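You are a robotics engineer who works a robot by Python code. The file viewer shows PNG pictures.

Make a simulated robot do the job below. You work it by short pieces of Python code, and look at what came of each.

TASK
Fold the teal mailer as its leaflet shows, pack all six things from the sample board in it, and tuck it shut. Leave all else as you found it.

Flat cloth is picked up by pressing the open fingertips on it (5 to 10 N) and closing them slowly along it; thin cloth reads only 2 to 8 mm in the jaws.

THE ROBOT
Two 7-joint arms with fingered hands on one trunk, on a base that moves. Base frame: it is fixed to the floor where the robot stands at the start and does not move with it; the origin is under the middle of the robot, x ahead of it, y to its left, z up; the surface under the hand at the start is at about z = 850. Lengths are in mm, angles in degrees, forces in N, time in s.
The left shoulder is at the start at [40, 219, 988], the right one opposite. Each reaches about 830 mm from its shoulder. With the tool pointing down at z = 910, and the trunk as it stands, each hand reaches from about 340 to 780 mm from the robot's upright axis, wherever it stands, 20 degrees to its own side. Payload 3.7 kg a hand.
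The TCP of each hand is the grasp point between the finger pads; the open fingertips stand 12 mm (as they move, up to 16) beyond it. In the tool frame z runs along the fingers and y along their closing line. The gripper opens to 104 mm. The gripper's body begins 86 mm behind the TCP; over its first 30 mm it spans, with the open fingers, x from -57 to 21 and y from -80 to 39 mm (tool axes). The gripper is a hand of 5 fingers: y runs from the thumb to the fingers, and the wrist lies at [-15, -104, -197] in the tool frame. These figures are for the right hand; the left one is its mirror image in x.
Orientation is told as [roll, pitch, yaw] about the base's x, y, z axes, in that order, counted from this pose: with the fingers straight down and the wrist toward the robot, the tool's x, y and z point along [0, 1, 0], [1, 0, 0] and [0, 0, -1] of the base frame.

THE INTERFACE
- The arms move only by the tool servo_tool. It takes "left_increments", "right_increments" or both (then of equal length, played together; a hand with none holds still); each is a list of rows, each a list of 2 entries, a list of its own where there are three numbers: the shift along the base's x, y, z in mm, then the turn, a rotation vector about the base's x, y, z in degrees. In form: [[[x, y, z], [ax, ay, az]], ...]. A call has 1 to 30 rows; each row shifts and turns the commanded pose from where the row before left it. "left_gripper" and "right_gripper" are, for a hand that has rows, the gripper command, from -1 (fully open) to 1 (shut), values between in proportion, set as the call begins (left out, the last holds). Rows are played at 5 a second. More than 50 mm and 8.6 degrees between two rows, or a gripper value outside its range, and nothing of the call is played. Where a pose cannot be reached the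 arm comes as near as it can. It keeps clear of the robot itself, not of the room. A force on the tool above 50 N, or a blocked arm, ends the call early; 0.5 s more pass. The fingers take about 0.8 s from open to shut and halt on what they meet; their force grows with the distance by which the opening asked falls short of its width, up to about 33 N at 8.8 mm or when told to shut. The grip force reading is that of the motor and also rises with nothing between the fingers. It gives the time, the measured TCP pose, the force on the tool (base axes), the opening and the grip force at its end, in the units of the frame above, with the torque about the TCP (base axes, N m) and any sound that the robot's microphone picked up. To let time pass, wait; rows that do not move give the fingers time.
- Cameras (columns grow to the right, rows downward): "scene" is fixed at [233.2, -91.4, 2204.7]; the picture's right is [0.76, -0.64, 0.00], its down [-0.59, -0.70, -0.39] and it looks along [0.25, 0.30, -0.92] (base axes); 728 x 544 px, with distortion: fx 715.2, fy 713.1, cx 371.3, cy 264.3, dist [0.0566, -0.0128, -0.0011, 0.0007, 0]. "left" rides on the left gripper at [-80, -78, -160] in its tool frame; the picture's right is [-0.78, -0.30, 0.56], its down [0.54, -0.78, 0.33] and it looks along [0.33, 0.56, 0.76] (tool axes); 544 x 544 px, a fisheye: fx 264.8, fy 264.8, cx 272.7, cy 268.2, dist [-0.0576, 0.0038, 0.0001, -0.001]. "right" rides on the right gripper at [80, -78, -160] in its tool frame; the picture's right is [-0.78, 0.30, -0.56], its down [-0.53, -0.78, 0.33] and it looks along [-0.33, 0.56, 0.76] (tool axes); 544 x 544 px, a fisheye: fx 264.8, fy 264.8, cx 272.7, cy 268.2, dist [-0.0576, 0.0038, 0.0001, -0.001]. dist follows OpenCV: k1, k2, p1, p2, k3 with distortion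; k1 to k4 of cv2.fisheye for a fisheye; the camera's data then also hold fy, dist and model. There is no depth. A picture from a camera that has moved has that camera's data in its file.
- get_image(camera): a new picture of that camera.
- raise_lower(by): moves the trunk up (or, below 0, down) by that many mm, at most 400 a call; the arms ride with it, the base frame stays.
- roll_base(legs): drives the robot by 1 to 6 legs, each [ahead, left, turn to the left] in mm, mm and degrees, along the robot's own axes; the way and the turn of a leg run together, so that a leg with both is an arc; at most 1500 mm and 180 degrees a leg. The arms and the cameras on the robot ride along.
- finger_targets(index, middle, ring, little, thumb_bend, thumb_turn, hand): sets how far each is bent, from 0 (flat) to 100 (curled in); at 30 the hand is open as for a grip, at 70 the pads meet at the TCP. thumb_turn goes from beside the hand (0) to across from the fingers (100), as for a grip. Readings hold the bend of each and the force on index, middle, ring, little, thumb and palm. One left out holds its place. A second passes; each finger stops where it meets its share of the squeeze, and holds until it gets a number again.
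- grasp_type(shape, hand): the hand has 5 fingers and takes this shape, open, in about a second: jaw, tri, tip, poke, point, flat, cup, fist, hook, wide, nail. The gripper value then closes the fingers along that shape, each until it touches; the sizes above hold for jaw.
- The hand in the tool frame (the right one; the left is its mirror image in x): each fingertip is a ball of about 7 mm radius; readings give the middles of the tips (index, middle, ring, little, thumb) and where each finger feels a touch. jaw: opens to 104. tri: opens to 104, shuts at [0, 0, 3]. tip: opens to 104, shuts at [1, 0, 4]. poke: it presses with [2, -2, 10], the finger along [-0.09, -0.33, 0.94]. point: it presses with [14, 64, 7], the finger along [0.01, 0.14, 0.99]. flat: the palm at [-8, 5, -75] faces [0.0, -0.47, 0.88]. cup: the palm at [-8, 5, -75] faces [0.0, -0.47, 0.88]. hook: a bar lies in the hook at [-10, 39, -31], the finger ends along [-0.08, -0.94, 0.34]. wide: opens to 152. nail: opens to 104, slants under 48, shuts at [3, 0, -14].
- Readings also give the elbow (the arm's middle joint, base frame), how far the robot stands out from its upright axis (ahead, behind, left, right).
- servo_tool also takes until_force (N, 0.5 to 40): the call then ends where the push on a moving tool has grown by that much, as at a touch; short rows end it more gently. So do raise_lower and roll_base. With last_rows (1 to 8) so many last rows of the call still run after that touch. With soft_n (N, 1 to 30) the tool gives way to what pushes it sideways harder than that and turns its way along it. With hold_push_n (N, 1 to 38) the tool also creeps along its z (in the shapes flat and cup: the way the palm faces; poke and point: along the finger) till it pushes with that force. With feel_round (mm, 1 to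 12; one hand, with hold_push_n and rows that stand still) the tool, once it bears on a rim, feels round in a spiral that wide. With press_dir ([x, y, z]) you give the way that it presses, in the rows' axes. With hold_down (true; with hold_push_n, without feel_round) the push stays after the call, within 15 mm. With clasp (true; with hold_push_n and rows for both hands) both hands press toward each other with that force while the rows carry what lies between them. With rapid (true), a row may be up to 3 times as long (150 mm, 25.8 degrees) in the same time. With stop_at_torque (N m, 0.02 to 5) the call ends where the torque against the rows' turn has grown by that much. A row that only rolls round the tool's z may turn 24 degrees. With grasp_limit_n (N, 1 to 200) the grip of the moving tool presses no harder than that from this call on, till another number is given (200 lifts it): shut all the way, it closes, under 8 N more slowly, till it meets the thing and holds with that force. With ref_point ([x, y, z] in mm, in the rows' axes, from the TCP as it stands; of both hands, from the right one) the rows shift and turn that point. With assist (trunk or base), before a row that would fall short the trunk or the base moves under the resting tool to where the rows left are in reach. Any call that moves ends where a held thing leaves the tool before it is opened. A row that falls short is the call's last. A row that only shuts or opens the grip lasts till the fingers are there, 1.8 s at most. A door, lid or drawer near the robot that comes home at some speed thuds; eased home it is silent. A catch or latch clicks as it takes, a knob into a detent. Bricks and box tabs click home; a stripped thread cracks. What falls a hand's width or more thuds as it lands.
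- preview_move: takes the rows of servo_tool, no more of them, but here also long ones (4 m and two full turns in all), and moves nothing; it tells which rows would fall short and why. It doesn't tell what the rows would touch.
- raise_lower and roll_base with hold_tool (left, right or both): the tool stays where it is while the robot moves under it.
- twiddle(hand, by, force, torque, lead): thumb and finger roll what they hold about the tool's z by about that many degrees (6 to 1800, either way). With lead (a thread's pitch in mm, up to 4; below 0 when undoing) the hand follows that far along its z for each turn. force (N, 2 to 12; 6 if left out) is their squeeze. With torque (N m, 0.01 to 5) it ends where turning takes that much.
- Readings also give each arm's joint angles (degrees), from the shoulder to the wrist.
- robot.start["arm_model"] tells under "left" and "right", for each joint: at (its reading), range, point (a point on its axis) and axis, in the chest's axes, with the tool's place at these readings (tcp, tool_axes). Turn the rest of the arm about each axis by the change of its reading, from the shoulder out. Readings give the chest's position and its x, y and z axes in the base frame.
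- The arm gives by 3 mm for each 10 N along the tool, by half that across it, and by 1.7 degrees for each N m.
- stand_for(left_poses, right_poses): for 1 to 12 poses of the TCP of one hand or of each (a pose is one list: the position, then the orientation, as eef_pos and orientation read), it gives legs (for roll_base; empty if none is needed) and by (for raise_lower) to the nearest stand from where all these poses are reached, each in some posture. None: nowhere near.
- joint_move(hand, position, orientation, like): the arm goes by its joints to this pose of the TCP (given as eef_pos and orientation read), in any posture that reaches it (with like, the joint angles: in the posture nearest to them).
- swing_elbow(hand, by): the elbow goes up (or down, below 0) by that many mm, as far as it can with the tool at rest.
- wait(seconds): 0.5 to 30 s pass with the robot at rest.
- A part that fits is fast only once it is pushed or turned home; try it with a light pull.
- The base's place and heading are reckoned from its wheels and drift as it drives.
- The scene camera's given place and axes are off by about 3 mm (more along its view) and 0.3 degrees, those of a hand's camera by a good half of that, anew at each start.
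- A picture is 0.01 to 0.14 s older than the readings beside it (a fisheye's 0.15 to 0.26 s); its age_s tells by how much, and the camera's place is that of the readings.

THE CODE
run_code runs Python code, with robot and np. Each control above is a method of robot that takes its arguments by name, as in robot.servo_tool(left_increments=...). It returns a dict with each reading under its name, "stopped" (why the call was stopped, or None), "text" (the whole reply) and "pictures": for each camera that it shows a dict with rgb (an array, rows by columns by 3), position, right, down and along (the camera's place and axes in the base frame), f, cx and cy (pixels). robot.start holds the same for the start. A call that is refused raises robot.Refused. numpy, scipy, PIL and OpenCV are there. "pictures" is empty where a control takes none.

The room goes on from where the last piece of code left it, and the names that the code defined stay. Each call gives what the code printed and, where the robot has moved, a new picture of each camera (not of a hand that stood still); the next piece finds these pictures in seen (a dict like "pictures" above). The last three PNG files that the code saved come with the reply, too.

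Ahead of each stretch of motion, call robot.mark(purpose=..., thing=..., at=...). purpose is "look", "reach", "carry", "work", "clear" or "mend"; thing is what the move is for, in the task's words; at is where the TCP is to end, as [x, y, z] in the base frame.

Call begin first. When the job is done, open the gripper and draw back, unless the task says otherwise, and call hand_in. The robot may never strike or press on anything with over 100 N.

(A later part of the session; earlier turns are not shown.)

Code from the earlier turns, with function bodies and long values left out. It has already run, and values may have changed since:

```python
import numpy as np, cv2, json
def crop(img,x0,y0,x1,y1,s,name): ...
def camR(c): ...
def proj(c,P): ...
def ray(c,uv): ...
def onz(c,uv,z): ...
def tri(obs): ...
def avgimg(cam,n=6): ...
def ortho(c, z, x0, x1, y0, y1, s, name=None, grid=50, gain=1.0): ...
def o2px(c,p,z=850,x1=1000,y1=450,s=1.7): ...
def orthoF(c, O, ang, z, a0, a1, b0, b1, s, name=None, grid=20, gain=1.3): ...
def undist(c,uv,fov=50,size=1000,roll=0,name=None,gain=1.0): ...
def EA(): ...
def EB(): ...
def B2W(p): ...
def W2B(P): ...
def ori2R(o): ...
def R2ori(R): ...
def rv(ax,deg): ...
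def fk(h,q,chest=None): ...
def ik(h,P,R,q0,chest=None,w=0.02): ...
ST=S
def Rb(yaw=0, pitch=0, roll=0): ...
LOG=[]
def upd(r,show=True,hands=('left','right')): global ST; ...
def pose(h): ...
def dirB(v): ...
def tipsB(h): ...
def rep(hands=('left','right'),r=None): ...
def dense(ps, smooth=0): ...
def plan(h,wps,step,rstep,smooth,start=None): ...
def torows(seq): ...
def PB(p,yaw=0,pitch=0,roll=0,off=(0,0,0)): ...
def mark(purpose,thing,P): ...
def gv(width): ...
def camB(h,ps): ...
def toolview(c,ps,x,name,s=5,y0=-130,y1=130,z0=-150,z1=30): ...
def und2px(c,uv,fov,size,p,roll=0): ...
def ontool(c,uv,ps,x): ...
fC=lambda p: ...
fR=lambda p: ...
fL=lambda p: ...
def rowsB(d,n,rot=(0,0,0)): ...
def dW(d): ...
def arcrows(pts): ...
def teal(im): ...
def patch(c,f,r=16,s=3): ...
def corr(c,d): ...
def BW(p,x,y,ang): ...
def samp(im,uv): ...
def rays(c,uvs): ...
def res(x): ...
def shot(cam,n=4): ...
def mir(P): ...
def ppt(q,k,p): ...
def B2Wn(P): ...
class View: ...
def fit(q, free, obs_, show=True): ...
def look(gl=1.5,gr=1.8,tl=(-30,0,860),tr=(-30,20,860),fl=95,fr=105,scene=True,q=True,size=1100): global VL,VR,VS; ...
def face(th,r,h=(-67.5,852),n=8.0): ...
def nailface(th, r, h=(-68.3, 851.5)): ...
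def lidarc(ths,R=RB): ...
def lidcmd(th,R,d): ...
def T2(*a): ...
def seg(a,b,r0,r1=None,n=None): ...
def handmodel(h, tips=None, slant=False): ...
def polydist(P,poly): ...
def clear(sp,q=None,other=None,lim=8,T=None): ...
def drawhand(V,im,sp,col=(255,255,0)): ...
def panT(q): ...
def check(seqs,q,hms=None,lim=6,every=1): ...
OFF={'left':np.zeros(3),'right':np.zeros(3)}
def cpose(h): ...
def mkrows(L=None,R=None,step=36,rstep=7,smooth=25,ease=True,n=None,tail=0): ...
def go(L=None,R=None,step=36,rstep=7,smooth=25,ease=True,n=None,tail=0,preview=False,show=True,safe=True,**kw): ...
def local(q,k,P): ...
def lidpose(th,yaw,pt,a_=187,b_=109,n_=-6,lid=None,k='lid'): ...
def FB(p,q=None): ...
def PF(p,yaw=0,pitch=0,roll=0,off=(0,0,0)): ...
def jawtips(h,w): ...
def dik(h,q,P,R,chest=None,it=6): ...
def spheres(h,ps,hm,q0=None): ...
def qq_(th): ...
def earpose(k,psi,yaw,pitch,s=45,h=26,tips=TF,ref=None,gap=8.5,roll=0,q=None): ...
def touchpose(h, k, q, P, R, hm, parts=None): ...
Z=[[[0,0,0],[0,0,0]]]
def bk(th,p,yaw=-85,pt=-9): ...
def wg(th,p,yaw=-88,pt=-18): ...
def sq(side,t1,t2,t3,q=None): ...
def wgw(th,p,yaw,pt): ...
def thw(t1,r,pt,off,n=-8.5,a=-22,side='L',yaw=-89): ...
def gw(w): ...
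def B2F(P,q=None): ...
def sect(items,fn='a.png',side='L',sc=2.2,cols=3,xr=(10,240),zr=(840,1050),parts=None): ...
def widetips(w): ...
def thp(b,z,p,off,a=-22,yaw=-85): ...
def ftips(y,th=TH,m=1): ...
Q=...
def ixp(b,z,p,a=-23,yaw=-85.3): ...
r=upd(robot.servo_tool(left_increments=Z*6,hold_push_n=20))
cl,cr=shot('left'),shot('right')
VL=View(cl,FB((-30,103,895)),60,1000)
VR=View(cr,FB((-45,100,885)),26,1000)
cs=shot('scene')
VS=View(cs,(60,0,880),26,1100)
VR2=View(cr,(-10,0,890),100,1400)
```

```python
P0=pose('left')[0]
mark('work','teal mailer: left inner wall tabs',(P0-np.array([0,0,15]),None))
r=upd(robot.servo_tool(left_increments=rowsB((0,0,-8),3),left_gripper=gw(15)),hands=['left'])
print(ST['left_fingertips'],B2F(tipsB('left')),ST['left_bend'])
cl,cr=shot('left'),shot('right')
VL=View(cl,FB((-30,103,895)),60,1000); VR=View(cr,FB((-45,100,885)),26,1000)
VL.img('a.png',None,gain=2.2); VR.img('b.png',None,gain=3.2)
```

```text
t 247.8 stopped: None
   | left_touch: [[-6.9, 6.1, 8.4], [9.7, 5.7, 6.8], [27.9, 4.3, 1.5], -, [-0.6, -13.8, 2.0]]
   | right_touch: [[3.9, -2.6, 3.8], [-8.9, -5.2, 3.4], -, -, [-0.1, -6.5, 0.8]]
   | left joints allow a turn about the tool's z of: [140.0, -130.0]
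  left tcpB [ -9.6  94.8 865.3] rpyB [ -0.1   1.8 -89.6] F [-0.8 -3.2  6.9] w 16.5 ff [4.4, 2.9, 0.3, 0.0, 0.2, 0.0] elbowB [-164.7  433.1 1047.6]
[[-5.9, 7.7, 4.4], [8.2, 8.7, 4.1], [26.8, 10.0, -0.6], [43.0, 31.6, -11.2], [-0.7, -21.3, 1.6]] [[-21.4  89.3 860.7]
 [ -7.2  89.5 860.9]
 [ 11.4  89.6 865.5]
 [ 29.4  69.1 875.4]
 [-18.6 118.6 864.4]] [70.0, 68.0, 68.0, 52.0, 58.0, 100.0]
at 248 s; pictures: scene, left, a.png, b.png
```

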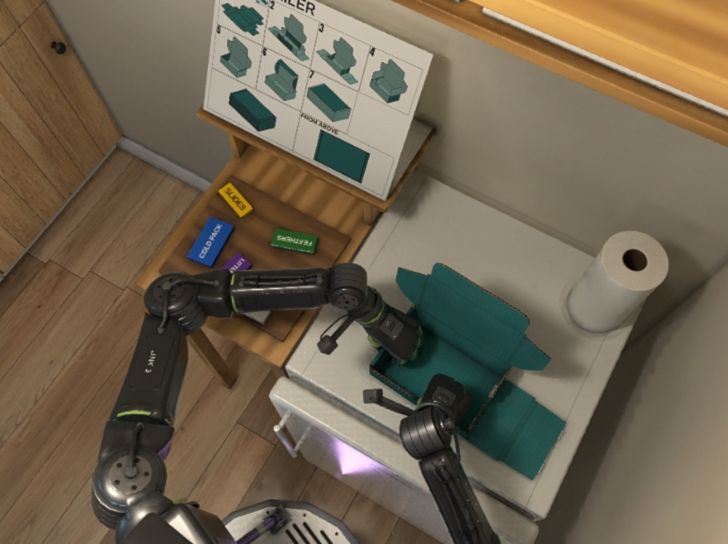

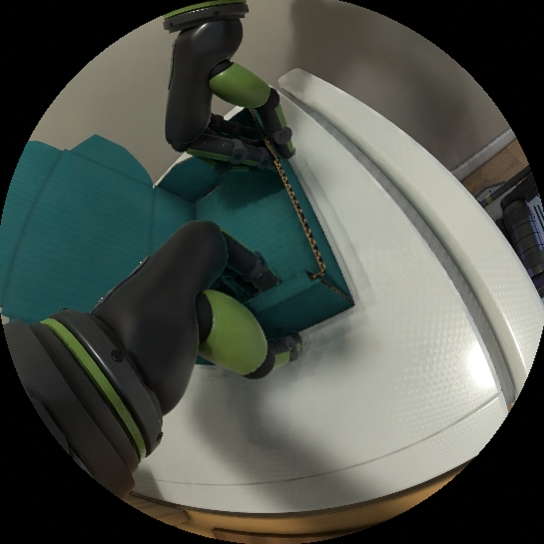

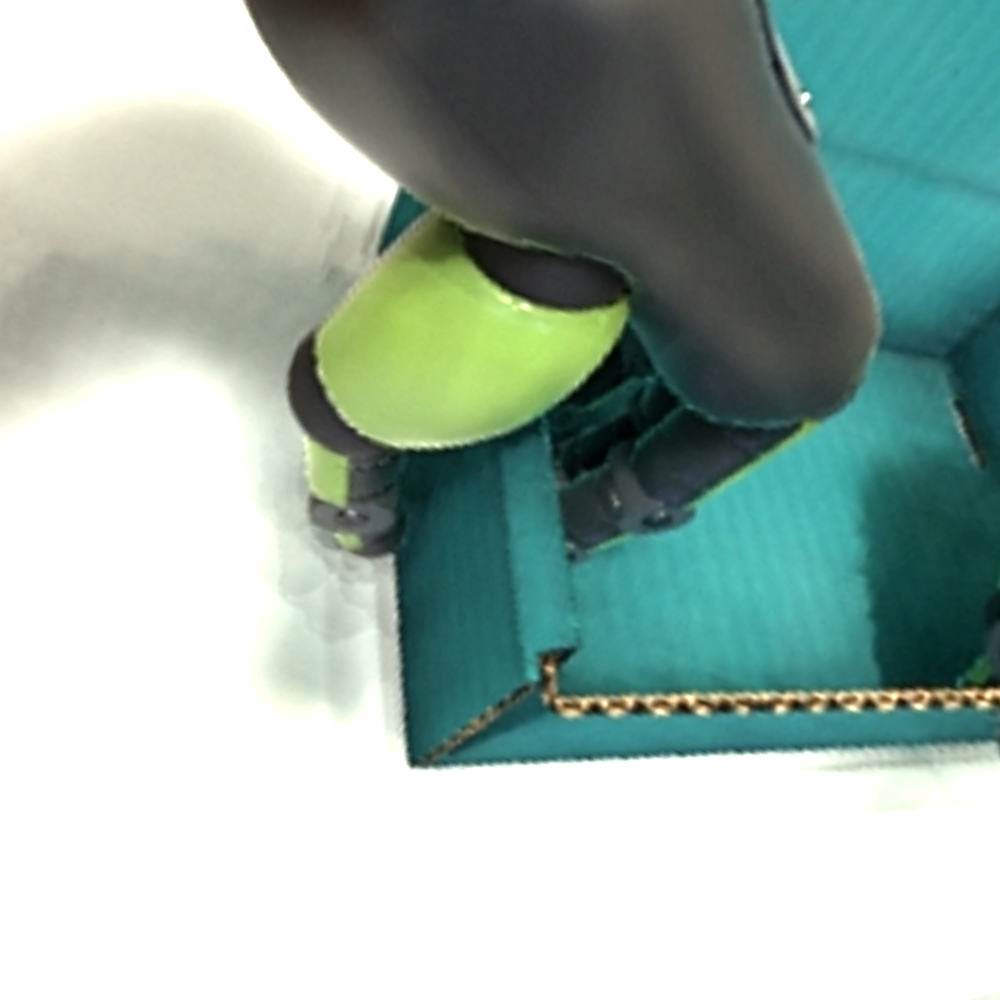

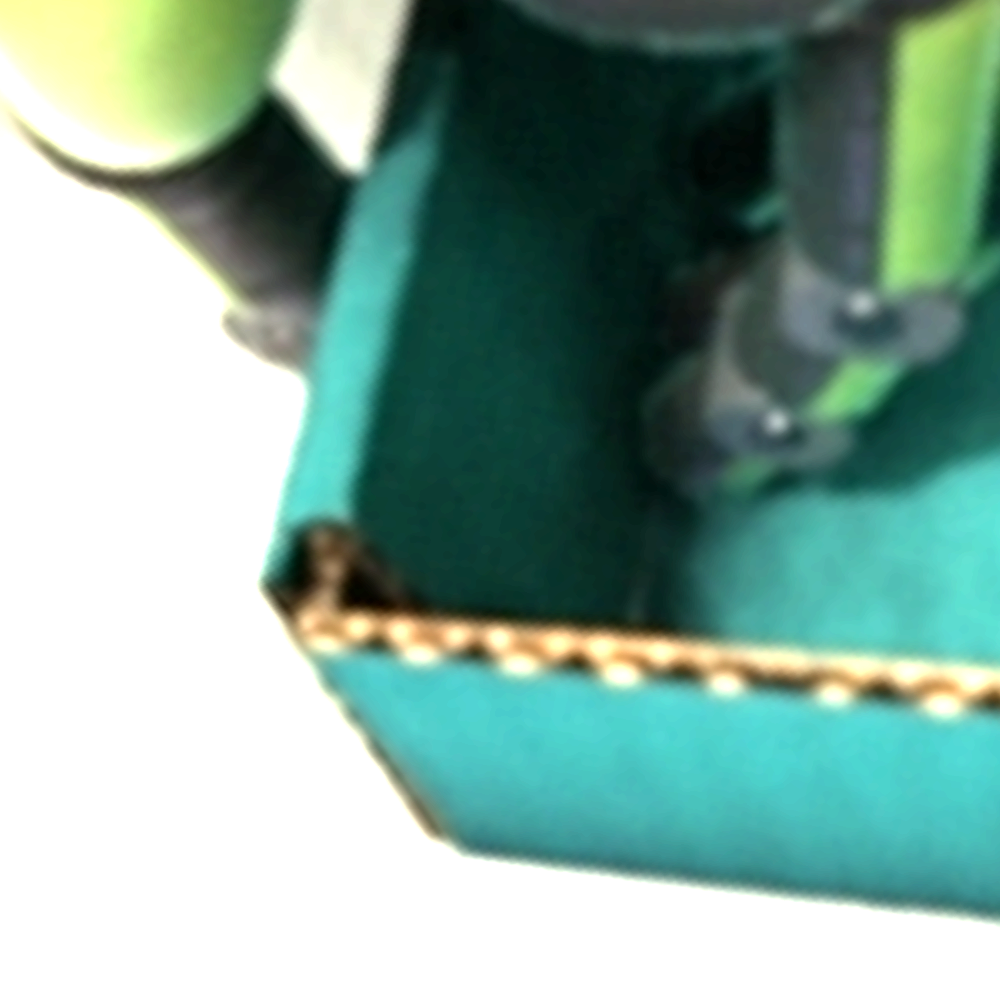

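```python
r=upd(robot.servo_tool(left_increments=rowsB((0,1,3),1)+Z*5,left_gripper=1,grasp_limit_n=200))
print([l for l in r['text'].split('\n') if not l.startswith(('left_','right_'))])
print(ST['left_fingertips'],B2F(tipsB('left')),ST['left_bend'],ST['left_grip_force'])
cl,cr=shot('left'),shot('right')
VL=View(cl,FB((-30,103,895)),60,1000); VR=View(cr,FB((-45,100,885)),26,1000)
VL.img('a.png',None,gain=2.2); VR.img('b.png',None,gain=3.2)
```

```text
t 249.1 stopped: None
   | left_mean force: [-1.59, 0.93, -0.45]
   | left_touch: [[-4.3, -0.2, 2.7], [13.0, 1.5, 3.8], [26.5, 3.0, -2.5], [43.6, 2.4, -12.5], [-0.1, -10.3, 1.2]]
   | right_mean force: [-0.72, 2.1, 9.69]
   | right_touch: [[4.8, -2.4, 4.0], [-9.2, -4.8, 3.6], -, -, [-0.5, -8.1, 0.9]]
   | left joints allow a turn about the tool's z of: [140.0, -140.0]
  left tcpB [-10.7  99.4 864.9] rpyB [ -0.6   2.4 -89.9] F [-0.6  0.9 -1. ] w 5.0 ff [12.7, 15.4, 1.6, 1.7, 29.3, 0.0] elbowB [-164.7  433.1 1047.6]
  right tcpB [-68.1 -21.8 891.1] rpyB [0.2 5.6 1.1] F [0.8 2.9 9.6] w 0.1 ff [12.7, 6.0, 0.0, 0.0, 16.5, 0.1] elbowB [-320.1 -264.2 1017.9]
['time: 249.1', "left joints allow a turn about the tool's z of: [140.0, -140.0]", 'trunk travel left (down, up): [-363.0, 109.0]', 'robot x, y, heading: [-0.1, -2.0, -0.3]', 'stands out: [575.0, 367.0, 523.0, 327.0]', 'chest position: [0.6, 2.3, 1126.2]', 'chest axes: [[1.0, 0.0, -0.0012], [0.0, 1.0, -0.0017], [0.0012, 0.0017, 1.0]]']
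[[-5.7, 3.7, 1.8], [13.6, 4.9, 2.9], [28.7, 6.5, -1.4], [43.8, 7.0, -12.6], [1.0, -14.1, 1.0]] [[-23.   97.8 863. ]
 [ -3.7  98.1 861.7]
 [ 11.5  97.5 865.7]
 [ 26.8  97.8 876.7]
 [-17.7 116.  864.5]] [71.0, 71.0, 70.0, 71.0, 62.0, 100.0] 33.2
at 249 s; pictures: scene, left, a.png, b.png
```

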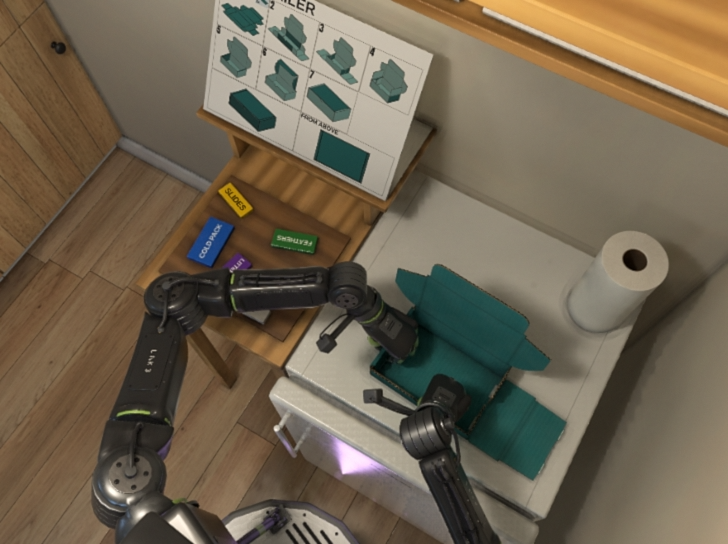

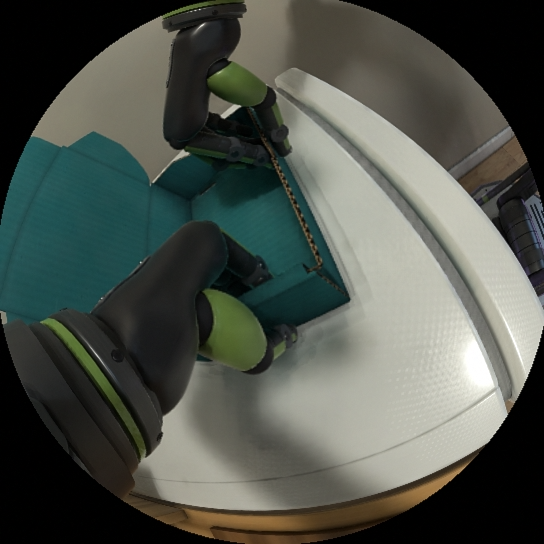

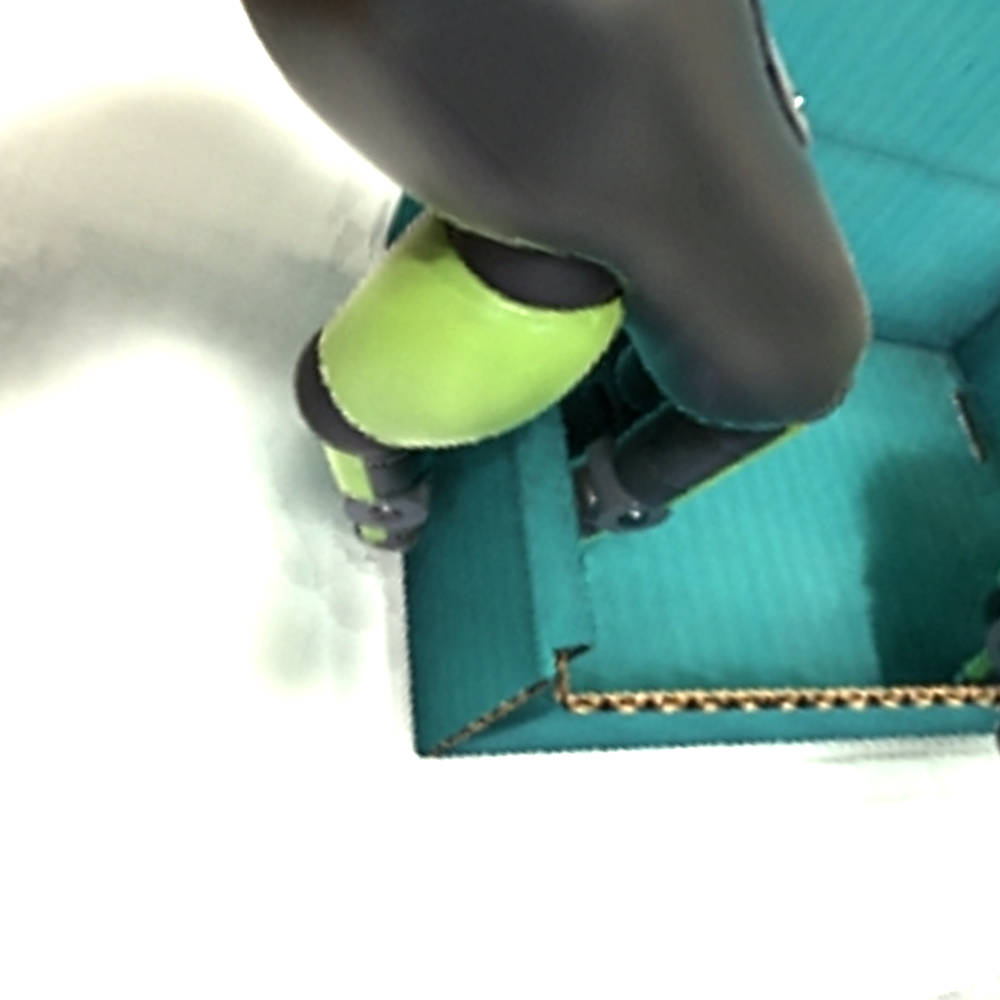

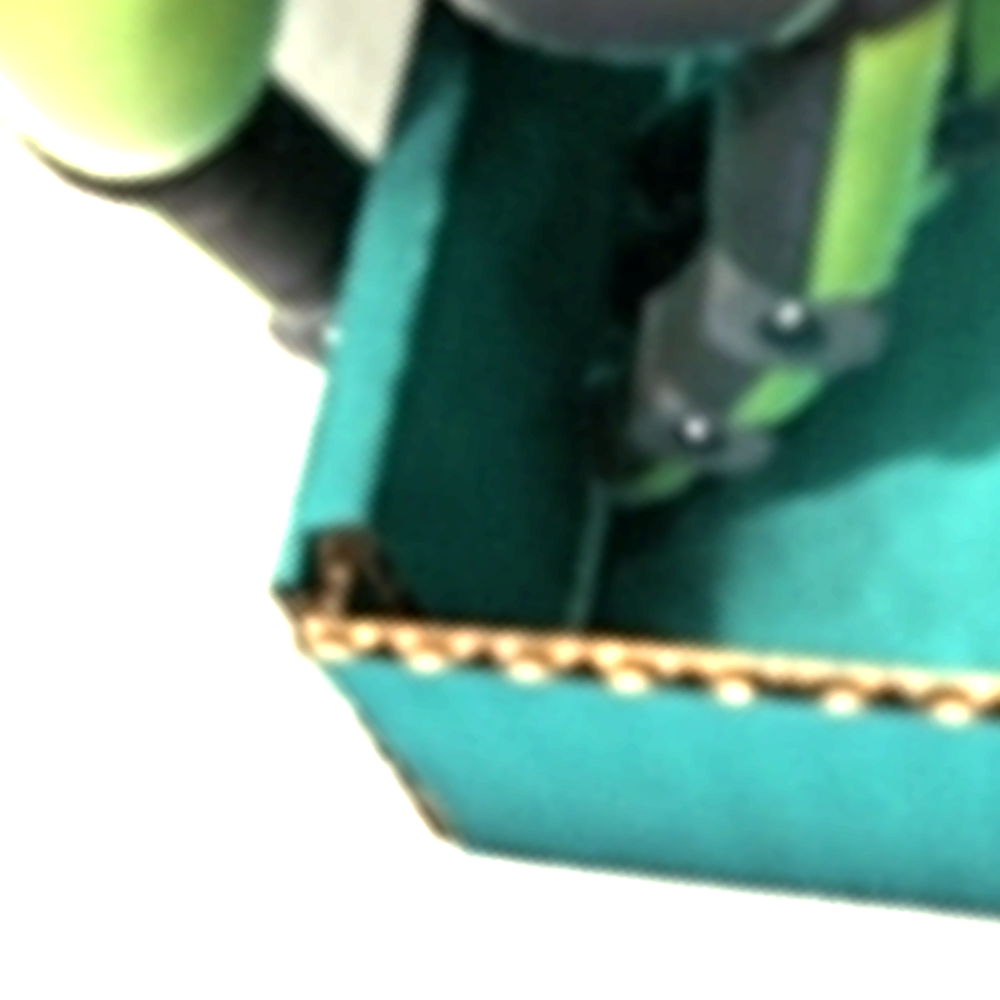

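```python
r=upd(robot.servo_tool(left_increments=Z*7,hold_push_n=25))
print([l for l in r['text'].split('\n') if not l.startswith(('left_','right_'))])
print(ST['left_fingertips'],B2F(tipsB('left')),ST['left_bend'],ST['left_grip_force'])
cl,cr=shot('left'),shot('right')
VL=View(cl,FB((-30,103,895)),60,1000); VR=View(cr,FB((-45,100,885)),26,1000)
VL.img('a.png',None,gain=2.2); VR.img('b.png',None,gain=3.2)
```

```text
t 250.7 stopped: None
   | left_mean force: [-3.87, 2.01, 18.59]
   | left_touch: [[-7.0, 0.1, 6.1], [10.0, 0.2, 4.2], [26.6, 0.9, -0.5], [43.7, 2.1, -11.9], [-0.8, -10.9, 1.0]]
   | right_mean force: [2.57, 3.25, 9.21]
   | right_touch: [[4.0, -3.4, 4.2], [-11.1, -4.5, 3.1], -, -, [-0.9, -7.0, 1.9]]
   | left joints allow a turn about the tool's z of: [140.0, -130.0]
  left tcpB [-10.2  97.2 863.2] rpyB [ -0.1   1.7 -89.6] F [-2.5  4.5 26. ] w 5.5 ff [26.9, 12.3, 1.0, 3.0, 33.5, 0.0] elbowB [-168.1  433.2 1044.2]
  right tcpB [-68.4 -21.5 891.4] rpyB [0.1 5.4 0.9] F [ 4.2  0.3 10.2] w 0.1 ff [13.7, 6.0, 0.1, 0.1, 15.1, 0.0] elbowB [-323.3 -262.6 1014.8]
['time: 250.7', "left joints allow a turn about the tool's z of: [140.0, -130.0]", 'trunk travel left (down, up): [-363.0, 109.0]', 'robot x, y, heading: [-0.1, -2.0, -0.3]', 'stands out: [575.0, 368.0, 522.0, 326.0]', 'chest position: [-0.6, 1.1, 1125.6]', 'chest axes: [[1.0, 0.0001, 0.0015], [-0.0001, 1.0, -0.0013], [-0.0015, 0.0013, 1.0]]']
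[[-5.8, 2.3, 2.3], [10.9, 4.0, 2.3], [27.1, 7.3, -1.9], [44.2, 5.8, -12.0], [-0.6, -14.7, 1.4]] [[-22.5  97.  860.8]
 [ -5.8  96.7 860.8]
 [ 10.7  94.6 864.8]
 [ 27.6  97.2 874.9]
 [-18.8 114.3 862.2]] [72.0, 71.0, 71.0, 71.0, 62.0, 100.0] 32.8
at 251 s; pictures: scene, a.png, b.png
```

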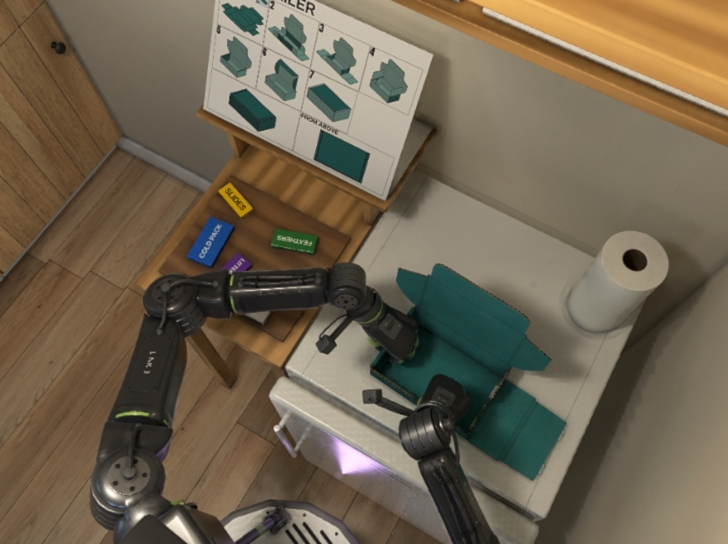

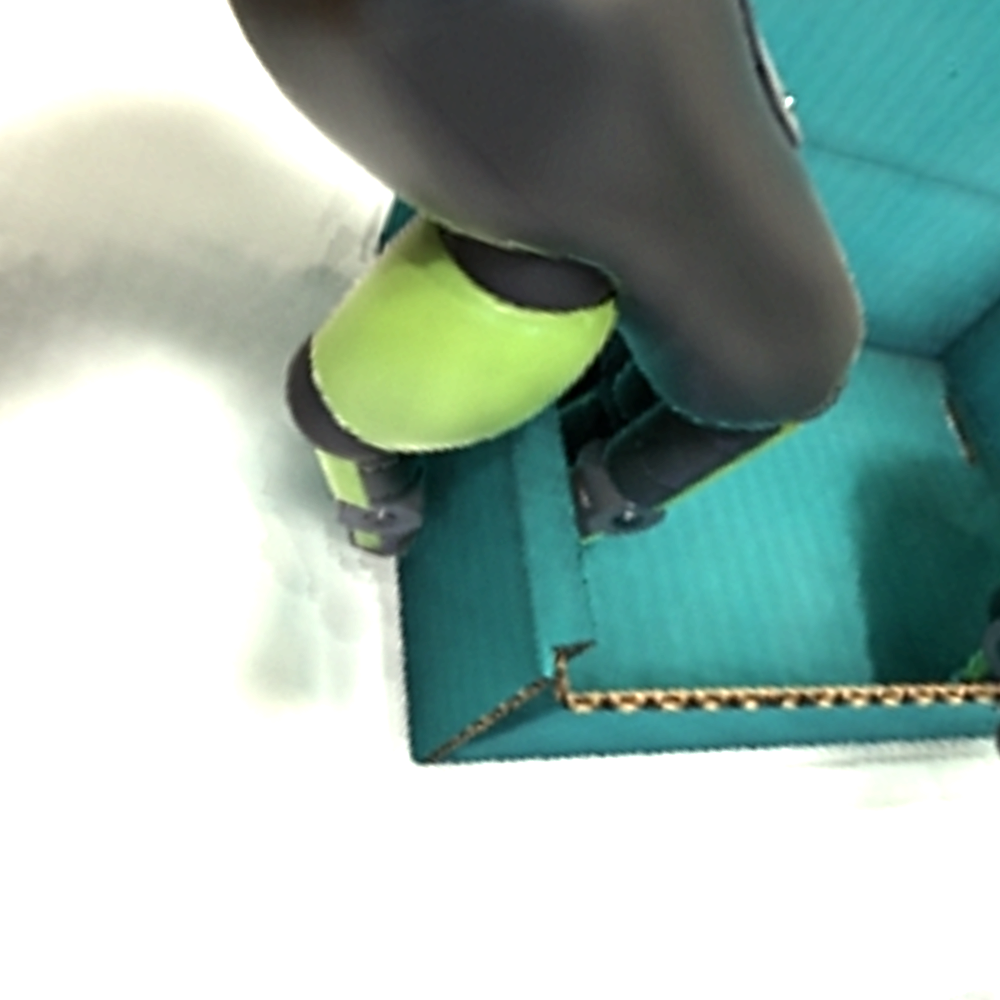

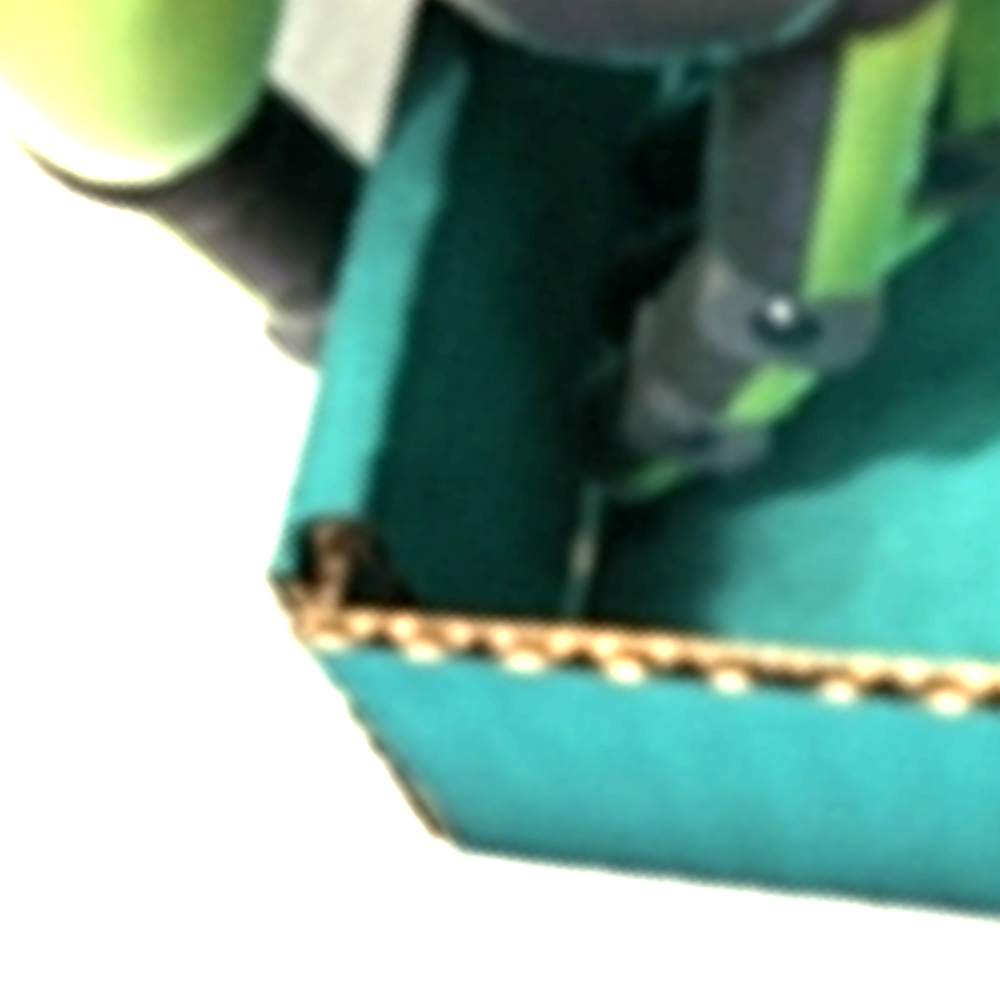

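```python
print(set((h,l.get(h+'_shape')) for l in LOG for h in ('left','right')))
for l in LOG:
    for h in ('left','right'):
        if l.get(h+'_shape') in('poke','point'): print(h,l[h+'_shape'],l[h+'_fingertips']); break
cl,cr,cs=shot('left'),shot('right'),shot('scene')
VL=View(cl,FB((10,-20,900)),80,1300); VR=View(cr,FB((-10,30,900)),90,1300); VS=View(cs,(40,0,900),20,1200)
Q.update(db=-2.5,da=-1.5,front=87.5)
VL.img('a.png',Q,gain=2.0); VR.img('b.png',Q,gain=2.0); VS.img('c.png',Q,gain=1.6)
```

```text
{('left', 'wide'), ('right', 'jaw'), ('left', 'flat'), ('left', 'fingers'), ('left', 'nail'), ('left', 'jaw')}
at 251 s; pictures: a.png, b.png, c.png
```

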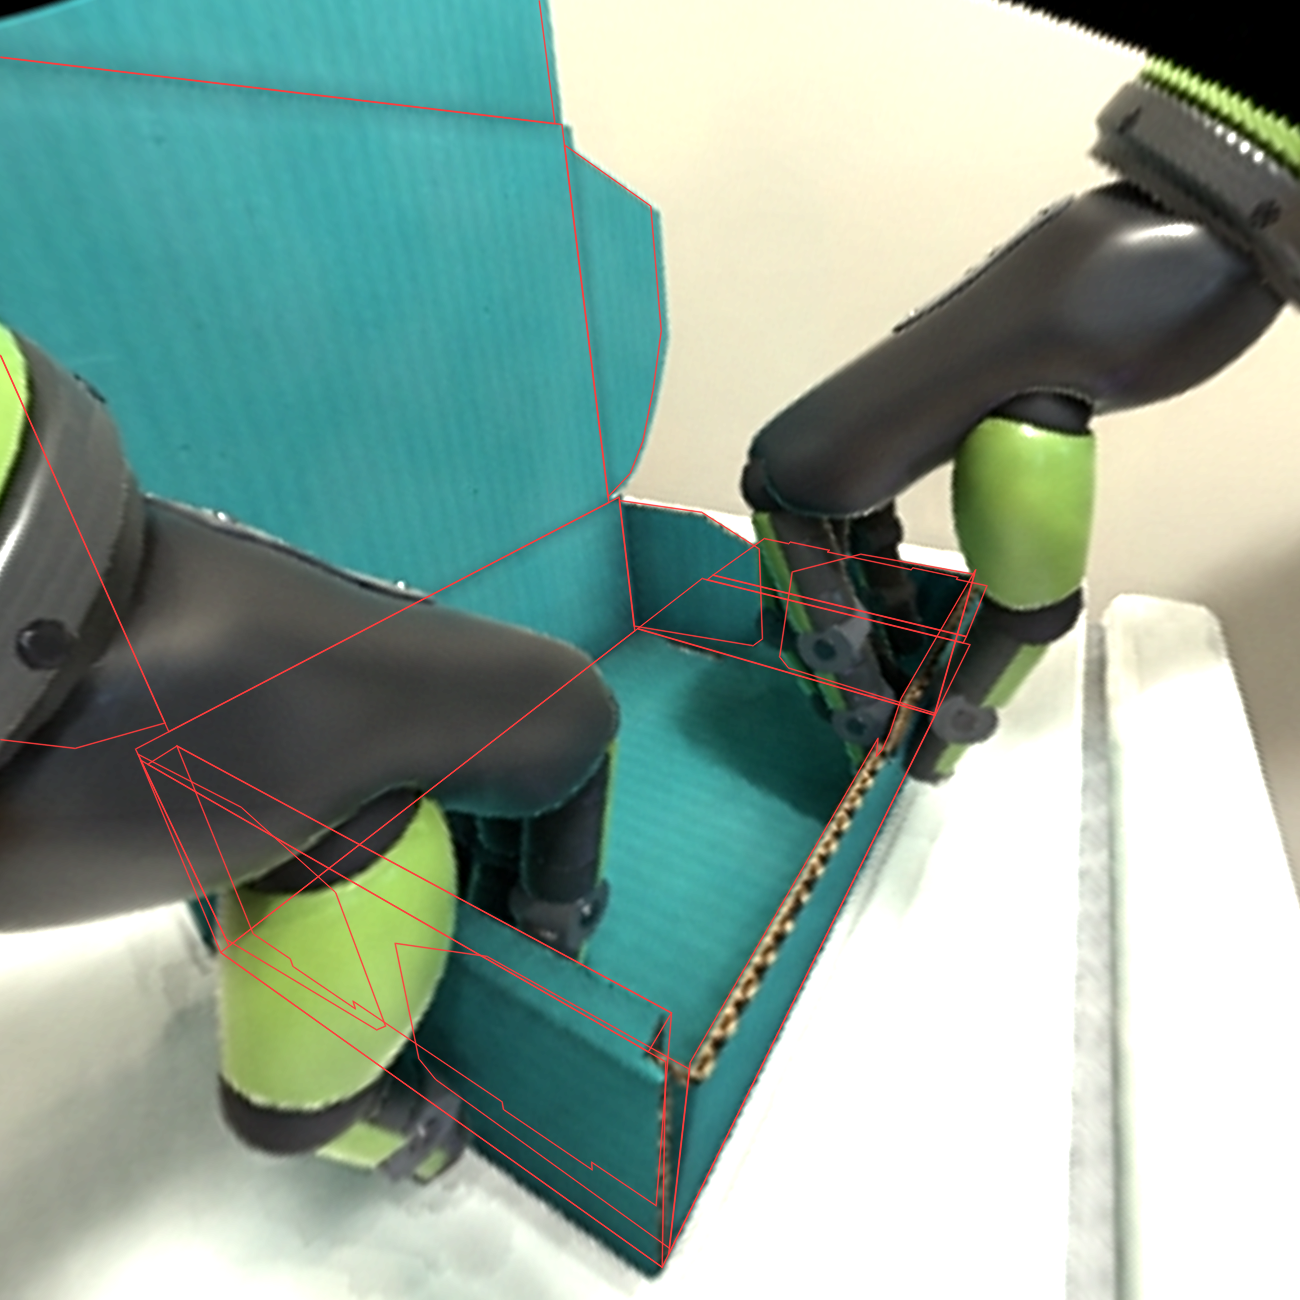

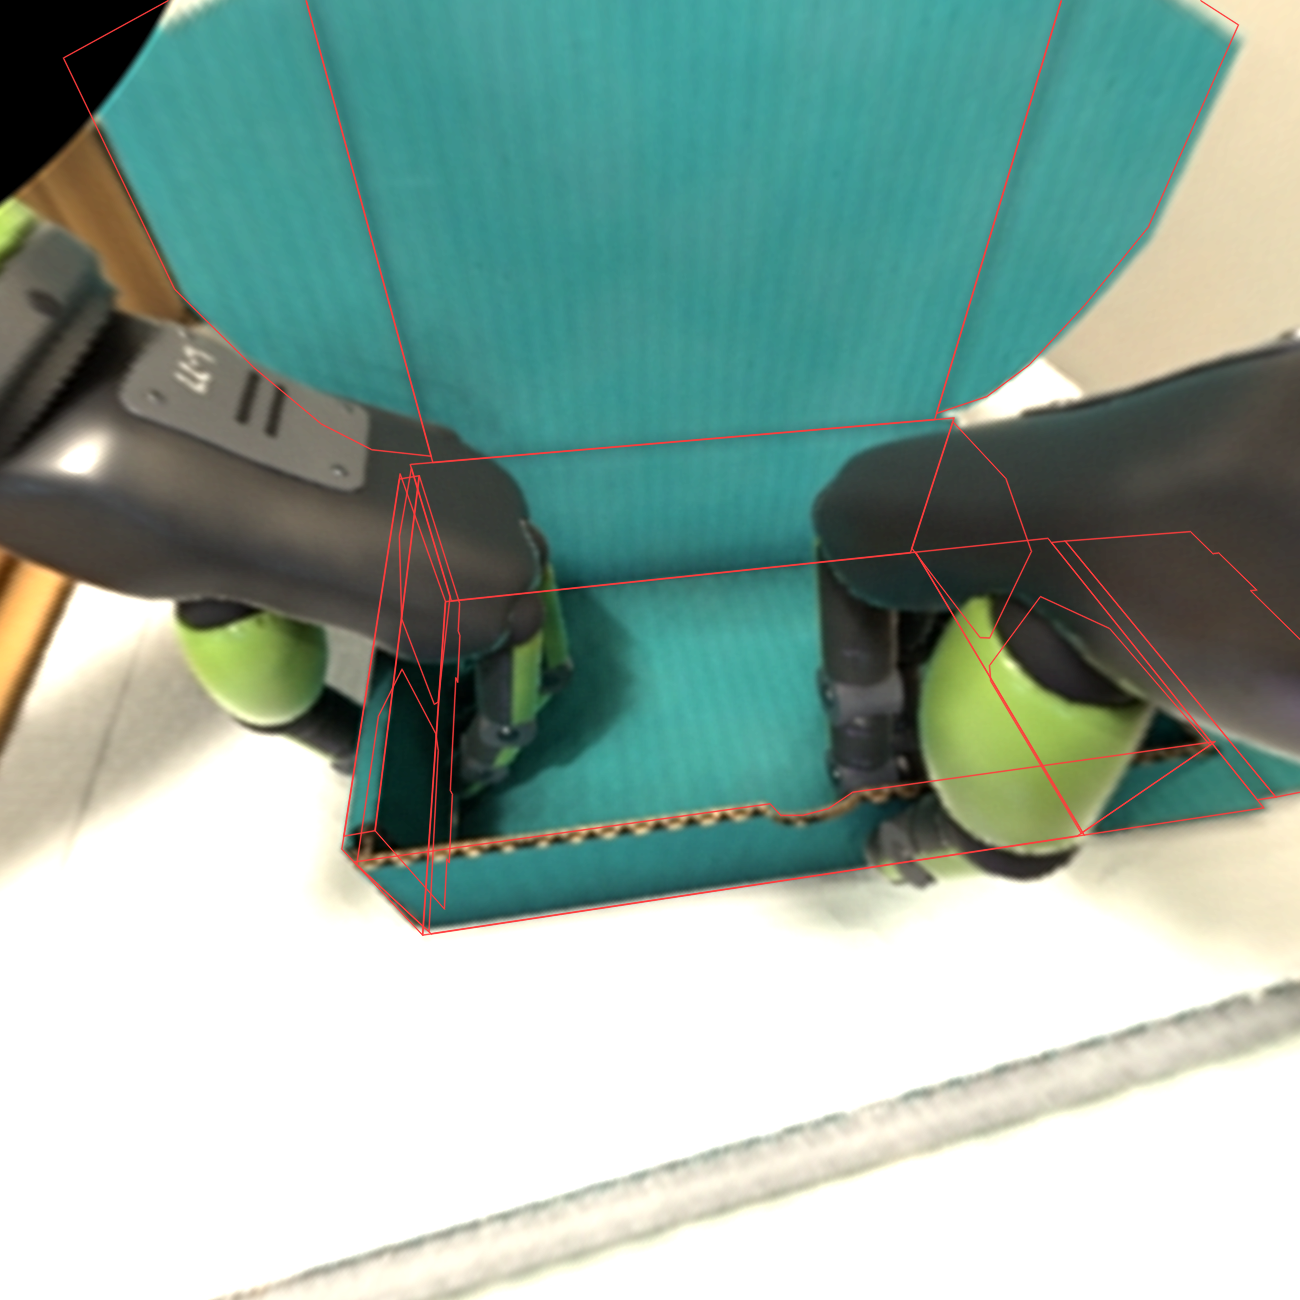

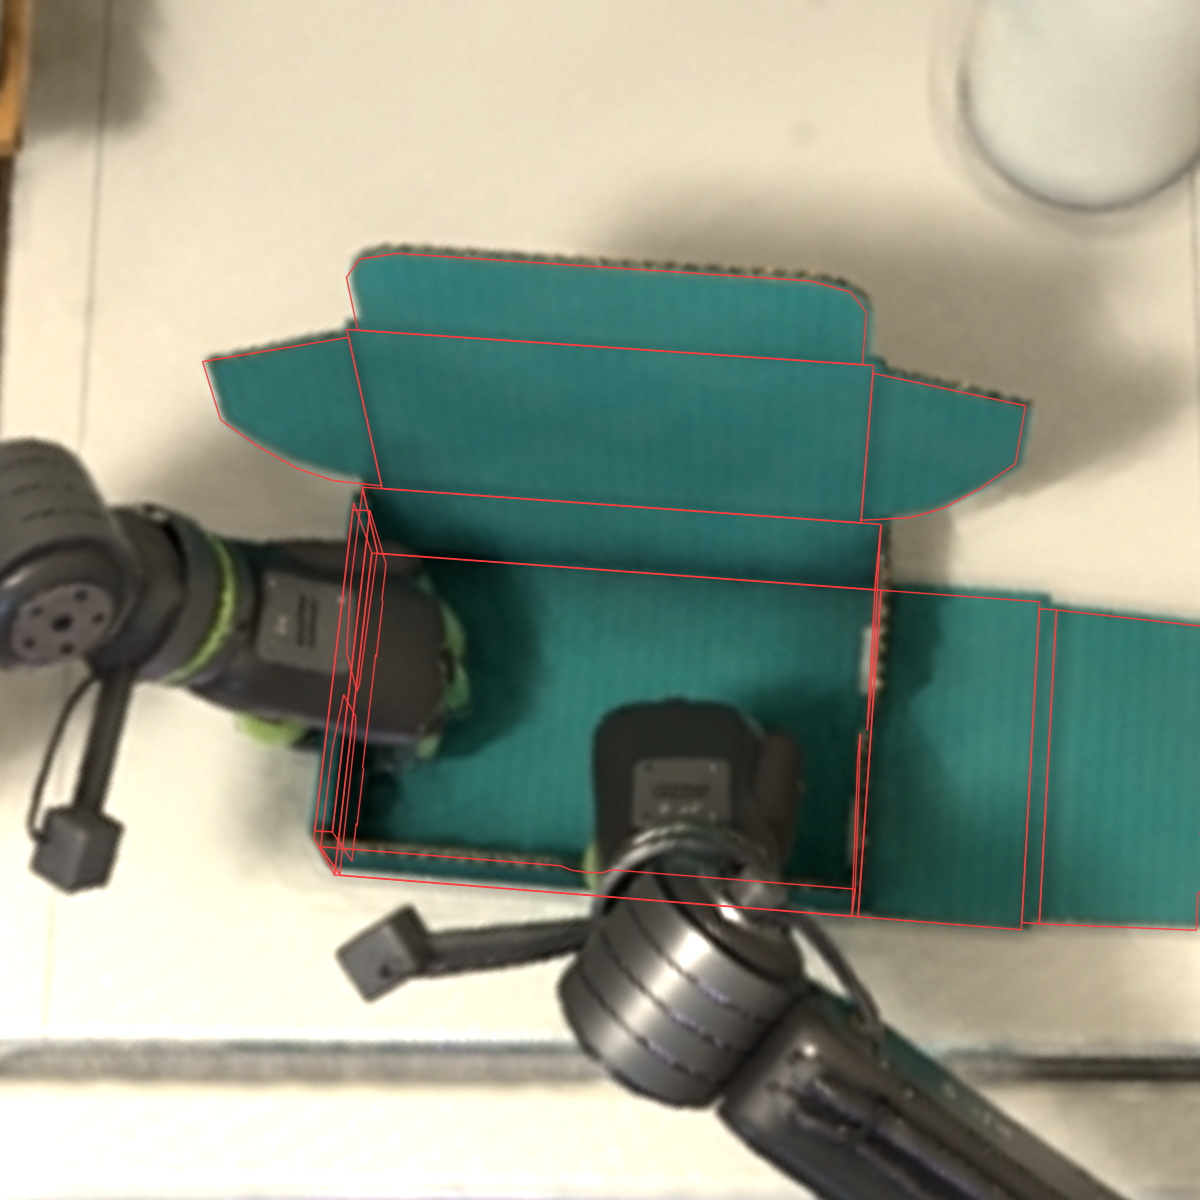

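```python
Q.update(db=-4,da=-1.5,front=87.5,back=83.5,ebR=89,efR=92)
TS=np.array([0,-8,3.])
def eart(back,dz,da=0,s=36,yaw=5,pitch=-22):
    q={**Q,'back':back}; p=ppt(q,'ebR',(129.7,-104-s,0))+np.array([da,0,7+dz]); return PB(p,yaw,pitch,off=TS)
OFF['right']=np.array([0,0,-0.46*9.5]); OFF['left']=np.array([0,0,-0.32*26])
PR=W2B(pose('right')[0]); PL=pose('left')
KR=[PB(PR+[0,0,4],1,5),PB(PR+[-2,0,42],1,0),PB((0,-75,945),4,-15),eart(83.5,12,2)]
KL=[(PL[0]+np.array([0,0,-1.2]),PL[1])]
s=go(R=KR,preview=True,smooth=12); check(s,Q,hms={'right':handmodel('right',jawtips('right',24))},lim=3)
s2=go(R=KR+[eart(83.5,0),eart(90,-3)],preview=True,smooth=3); check({'right':s2['right'][-3:]},lambda u:{**Q,'back':86+4*u},hms={'right':handmodel('right',jawtips('right',0))},lim=8)
print(W2B(KR[-1][0]))
```

```text
7 rows; every row is in reach
6 right middle/lid:3 middle/wingR:2
7 right index/lid:-3 index/wingR:-2 indextip/lid:3 indextip/wingR:3 middle/lid:2 middle/wingR:-9 middletip/wingR:-1 ring/wingR:-8 ringtip/wingR:-1 little/wingR:1
7 rows; every row is in reach
1 right index/lid:-3 index/wingR:-3 indextip/lid:6 indextip/wingR:6 middle/lid:3 middle/wingR:-11 middletip/wingR:2 ring/wingR:-9 ringtip/wingR:2 little/wingR:-1 littletip/wingR:6 forearm/rwall:15 upper/rwall:9
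2 right index/lid:0 index/wingR:1 indextip/ebR:3 middle/lid:3 middle/ebR:8 middle/wingR:-7 middletip/ebR:3 middletip/wingR:8 ring/wingR:-5 ringtip/wingR:8 little/wingR:4 thumb/ebR:0 thumbtip/ebR:-5 forearm/rwall:12 upper/rwall:6
[  38.7 -110.8  940.7]
at 251 s; pictures: scene
```

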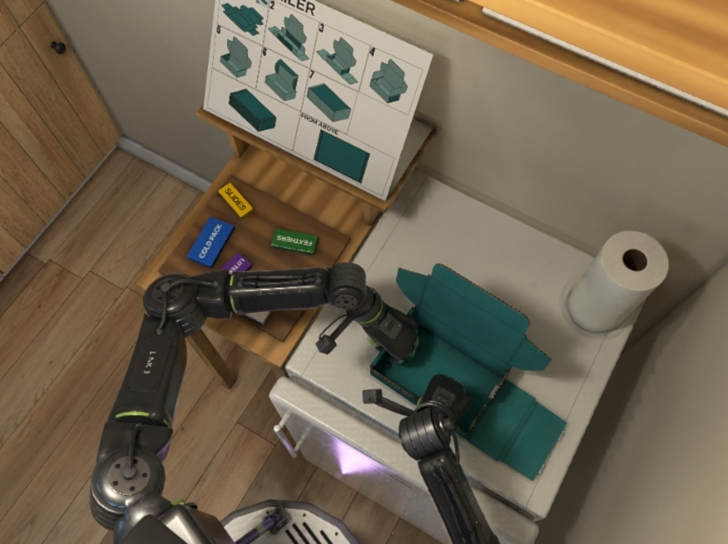

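```python
PT=np.array([14,63,0.])
hmP=handmodel('right',np.array([PT,[-10,-15,-40],[-25,-15,-42],[-38,-10,-45],[0,-20,-30]]))
def eart(back,dz,da=0,s=36,yaw=-12,pitch=-8):
    q={**Q,'back':back}; p=ppt(q,'ebR',(129.7,-104-s,0))+np.array([da,0,7+dz]); return PB(p,yaw,pitch,off=PT)
q0=np.array(ST['right_joint angles'],float); spL=spheres('left',pose('left'),handmodel('left'),np.array(ST['left_joint angles'],float))
for yaw in (5,-5,-15,-25):
    for p in (-5,-15):
        k=eart(90,-3,yaw=yaw,pitch=p); q=q0.copy(); sp=spheres('right',k,hmP,q); sp=spheres('right',k,hmP,q)
        print(yaw,p,q.round(),sp['forearm'][0,:3].round(),clear(sp,{**Q,'back':90},spL,12))
print()
for yaw in (10,25,40):
    for p in (-5,-15,-25):
        k=PF((-52,102,927),yaw,p,off=PT); q=q0.copy(); sp=spheres('right',k,hmP,q); sp=spheres('right',k,hmP,q)
        print(yaw,p,q.round(),sp['forearm'][0,:3].round(),clear(sp,Q,spL,8))
```

```text
5 -5 [ 67.  27. -64.  97.  45. -73.  38.] [-377. -333. 1019.] index/ebR:4 indextip/ebR:-5 forearm/rwall:-7 upper/rwall:-13
5 -15 [ 62.  31. -65. 104.  34. -64.  44.] [-402. -347. 1001.] index/ebR:4 indextip/ebR:-5 forearm/rwall:-21 upper/rwall:-27
-5 -5 [ 67.  24. -65.  99.  38. -80.  51.] [-365. -320. 1018.] index/ebR:4 indextip/ebR:-5 forearm/rwall:6 upper/rwall:0
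-5 -15 [ 63.  27. -68. 105.  26. -74.  57.] [-386. -331. 1000.] index/ebR:4 indextip/ebR:-5 thumb/front:8 thumb/efR:9 thumbtip/front:11 thumbtip/efR:9 forearm/rwall:-5 upper/rwall:-11
-15 -5 [ 68.  20. -67.  98.  33. -88.  62.] [-350. -302. 1018.] index/ebR:4 indextip/ebR:-5 forearm/rwall:24 upper/rwall:18
-15 -15 [ 64.  22. -71. 104.  20. -84.  68.] [-365. -311. 1002.] index/ebR:4 indextip/ebR:-5 middle/efR:6 thumb/front:1 thumb/efR:3 thumbtip/front:5 thumbtip/efR:2 forearm/rwall:15 upper/rwall:9
-25 -5 [ 69.  15. -69.  96.  29. -96.  71.] [-334. -279. 1021.] index/ebR:4 indextip/ebR:-5
-25 -15 [ 66.  16. -74. 101.  17. -93.  77.] [-344. -285. 1006.] index/ebR:4 indextip/ebR:-5 middle/efR:0 middletip/efR:10 ring/efR:9 thumb/front:2 thumbtip/front:7 thumbtip/efR:11 upper/rwall:35

10 -5 [ 69.   2. -74. 105.  33. -93.  64.] [-304. -212. 1017.] index/other thumb:14 index/other palm:5 indextip/efL:5 indextip/sideL:2 indextip/ridgeL:1 indextip/inL:1 indextip/other palm:14
10 -15 [ 66.   4. -79. 111.  20. -89.  68.] [-316. -225.  999.] index/other palm:8 indextip/efL:5 indextip/sideL:2 indextip/ridgeL:1 indextip/inL:1 indextip/other palm:15
10 -25 [ 62.   7. -84. 114.   5. -85.  72.] [-331. -233.  977.] index/other palm:11 indextip/efL:5 indextip/sideL:2 indextip/ridgeL:1 indextip/inL:1 indextip/other palm:15
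25 -5 [ 68.   8. -71. 105.  41. -82.  46.] [-318. -245. 1013.] index/other thumb:14 index/other palm:5 indextip/efL:5 indextip/sideL:2 indextip/ridgeL:1 indextip/inL:1 indextip/other thumb:16 indextip/other palm:14
25 -15 [ 63.  12. -74. 111.  29. -74.  51.] [-338. -262.  991.] index/other palm:7 indextip/efL:5 indextip/sideL:2 indextip/ridgeL:1 indextip/inL:1 indextip/other palm:15
25 -25 [ 58.  15. -77. 115.  14. -66.  56.] [-360. -274.  967.] index/other palm:10 indextip/efL:5 indextip/sideL:2 indextip/ridgeL:1 indextip/inL:1 indextip/other palm:15
40 -5 [ 68.  12. -68. 101.  53. -72.  26.] [-327. -265. 1017.] index/other thumb:14 index/other palm:4 indextip/efL:5 indextip/sideL:2 indextip/ridgeL:1 indextip/inL:1 indextip/other thumb:16 indextip/other palm:14
40 -15 [ 63.  17. -70. 106.  44. -61.  29.] [-350. -286.  995.] index/other palm:7 indextip/efL:5 indextip/sideL:2 indextip/ridgeL:1 indextip/inL:1 indextip/other palm:14
40 -25 [ 59.  21. -72. 110.  33. -48.  34.] [-374. -301.  974.] index/other palm:9 indextip/efL:5 indextip/sideL:2 indextip/ridgeL:1 indextip/inL:1 indextip/other palm:15 middle/front:6 ring/front:3 upper/rwall:19
at 251 s; pictures: none, as the robot has not moved
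```

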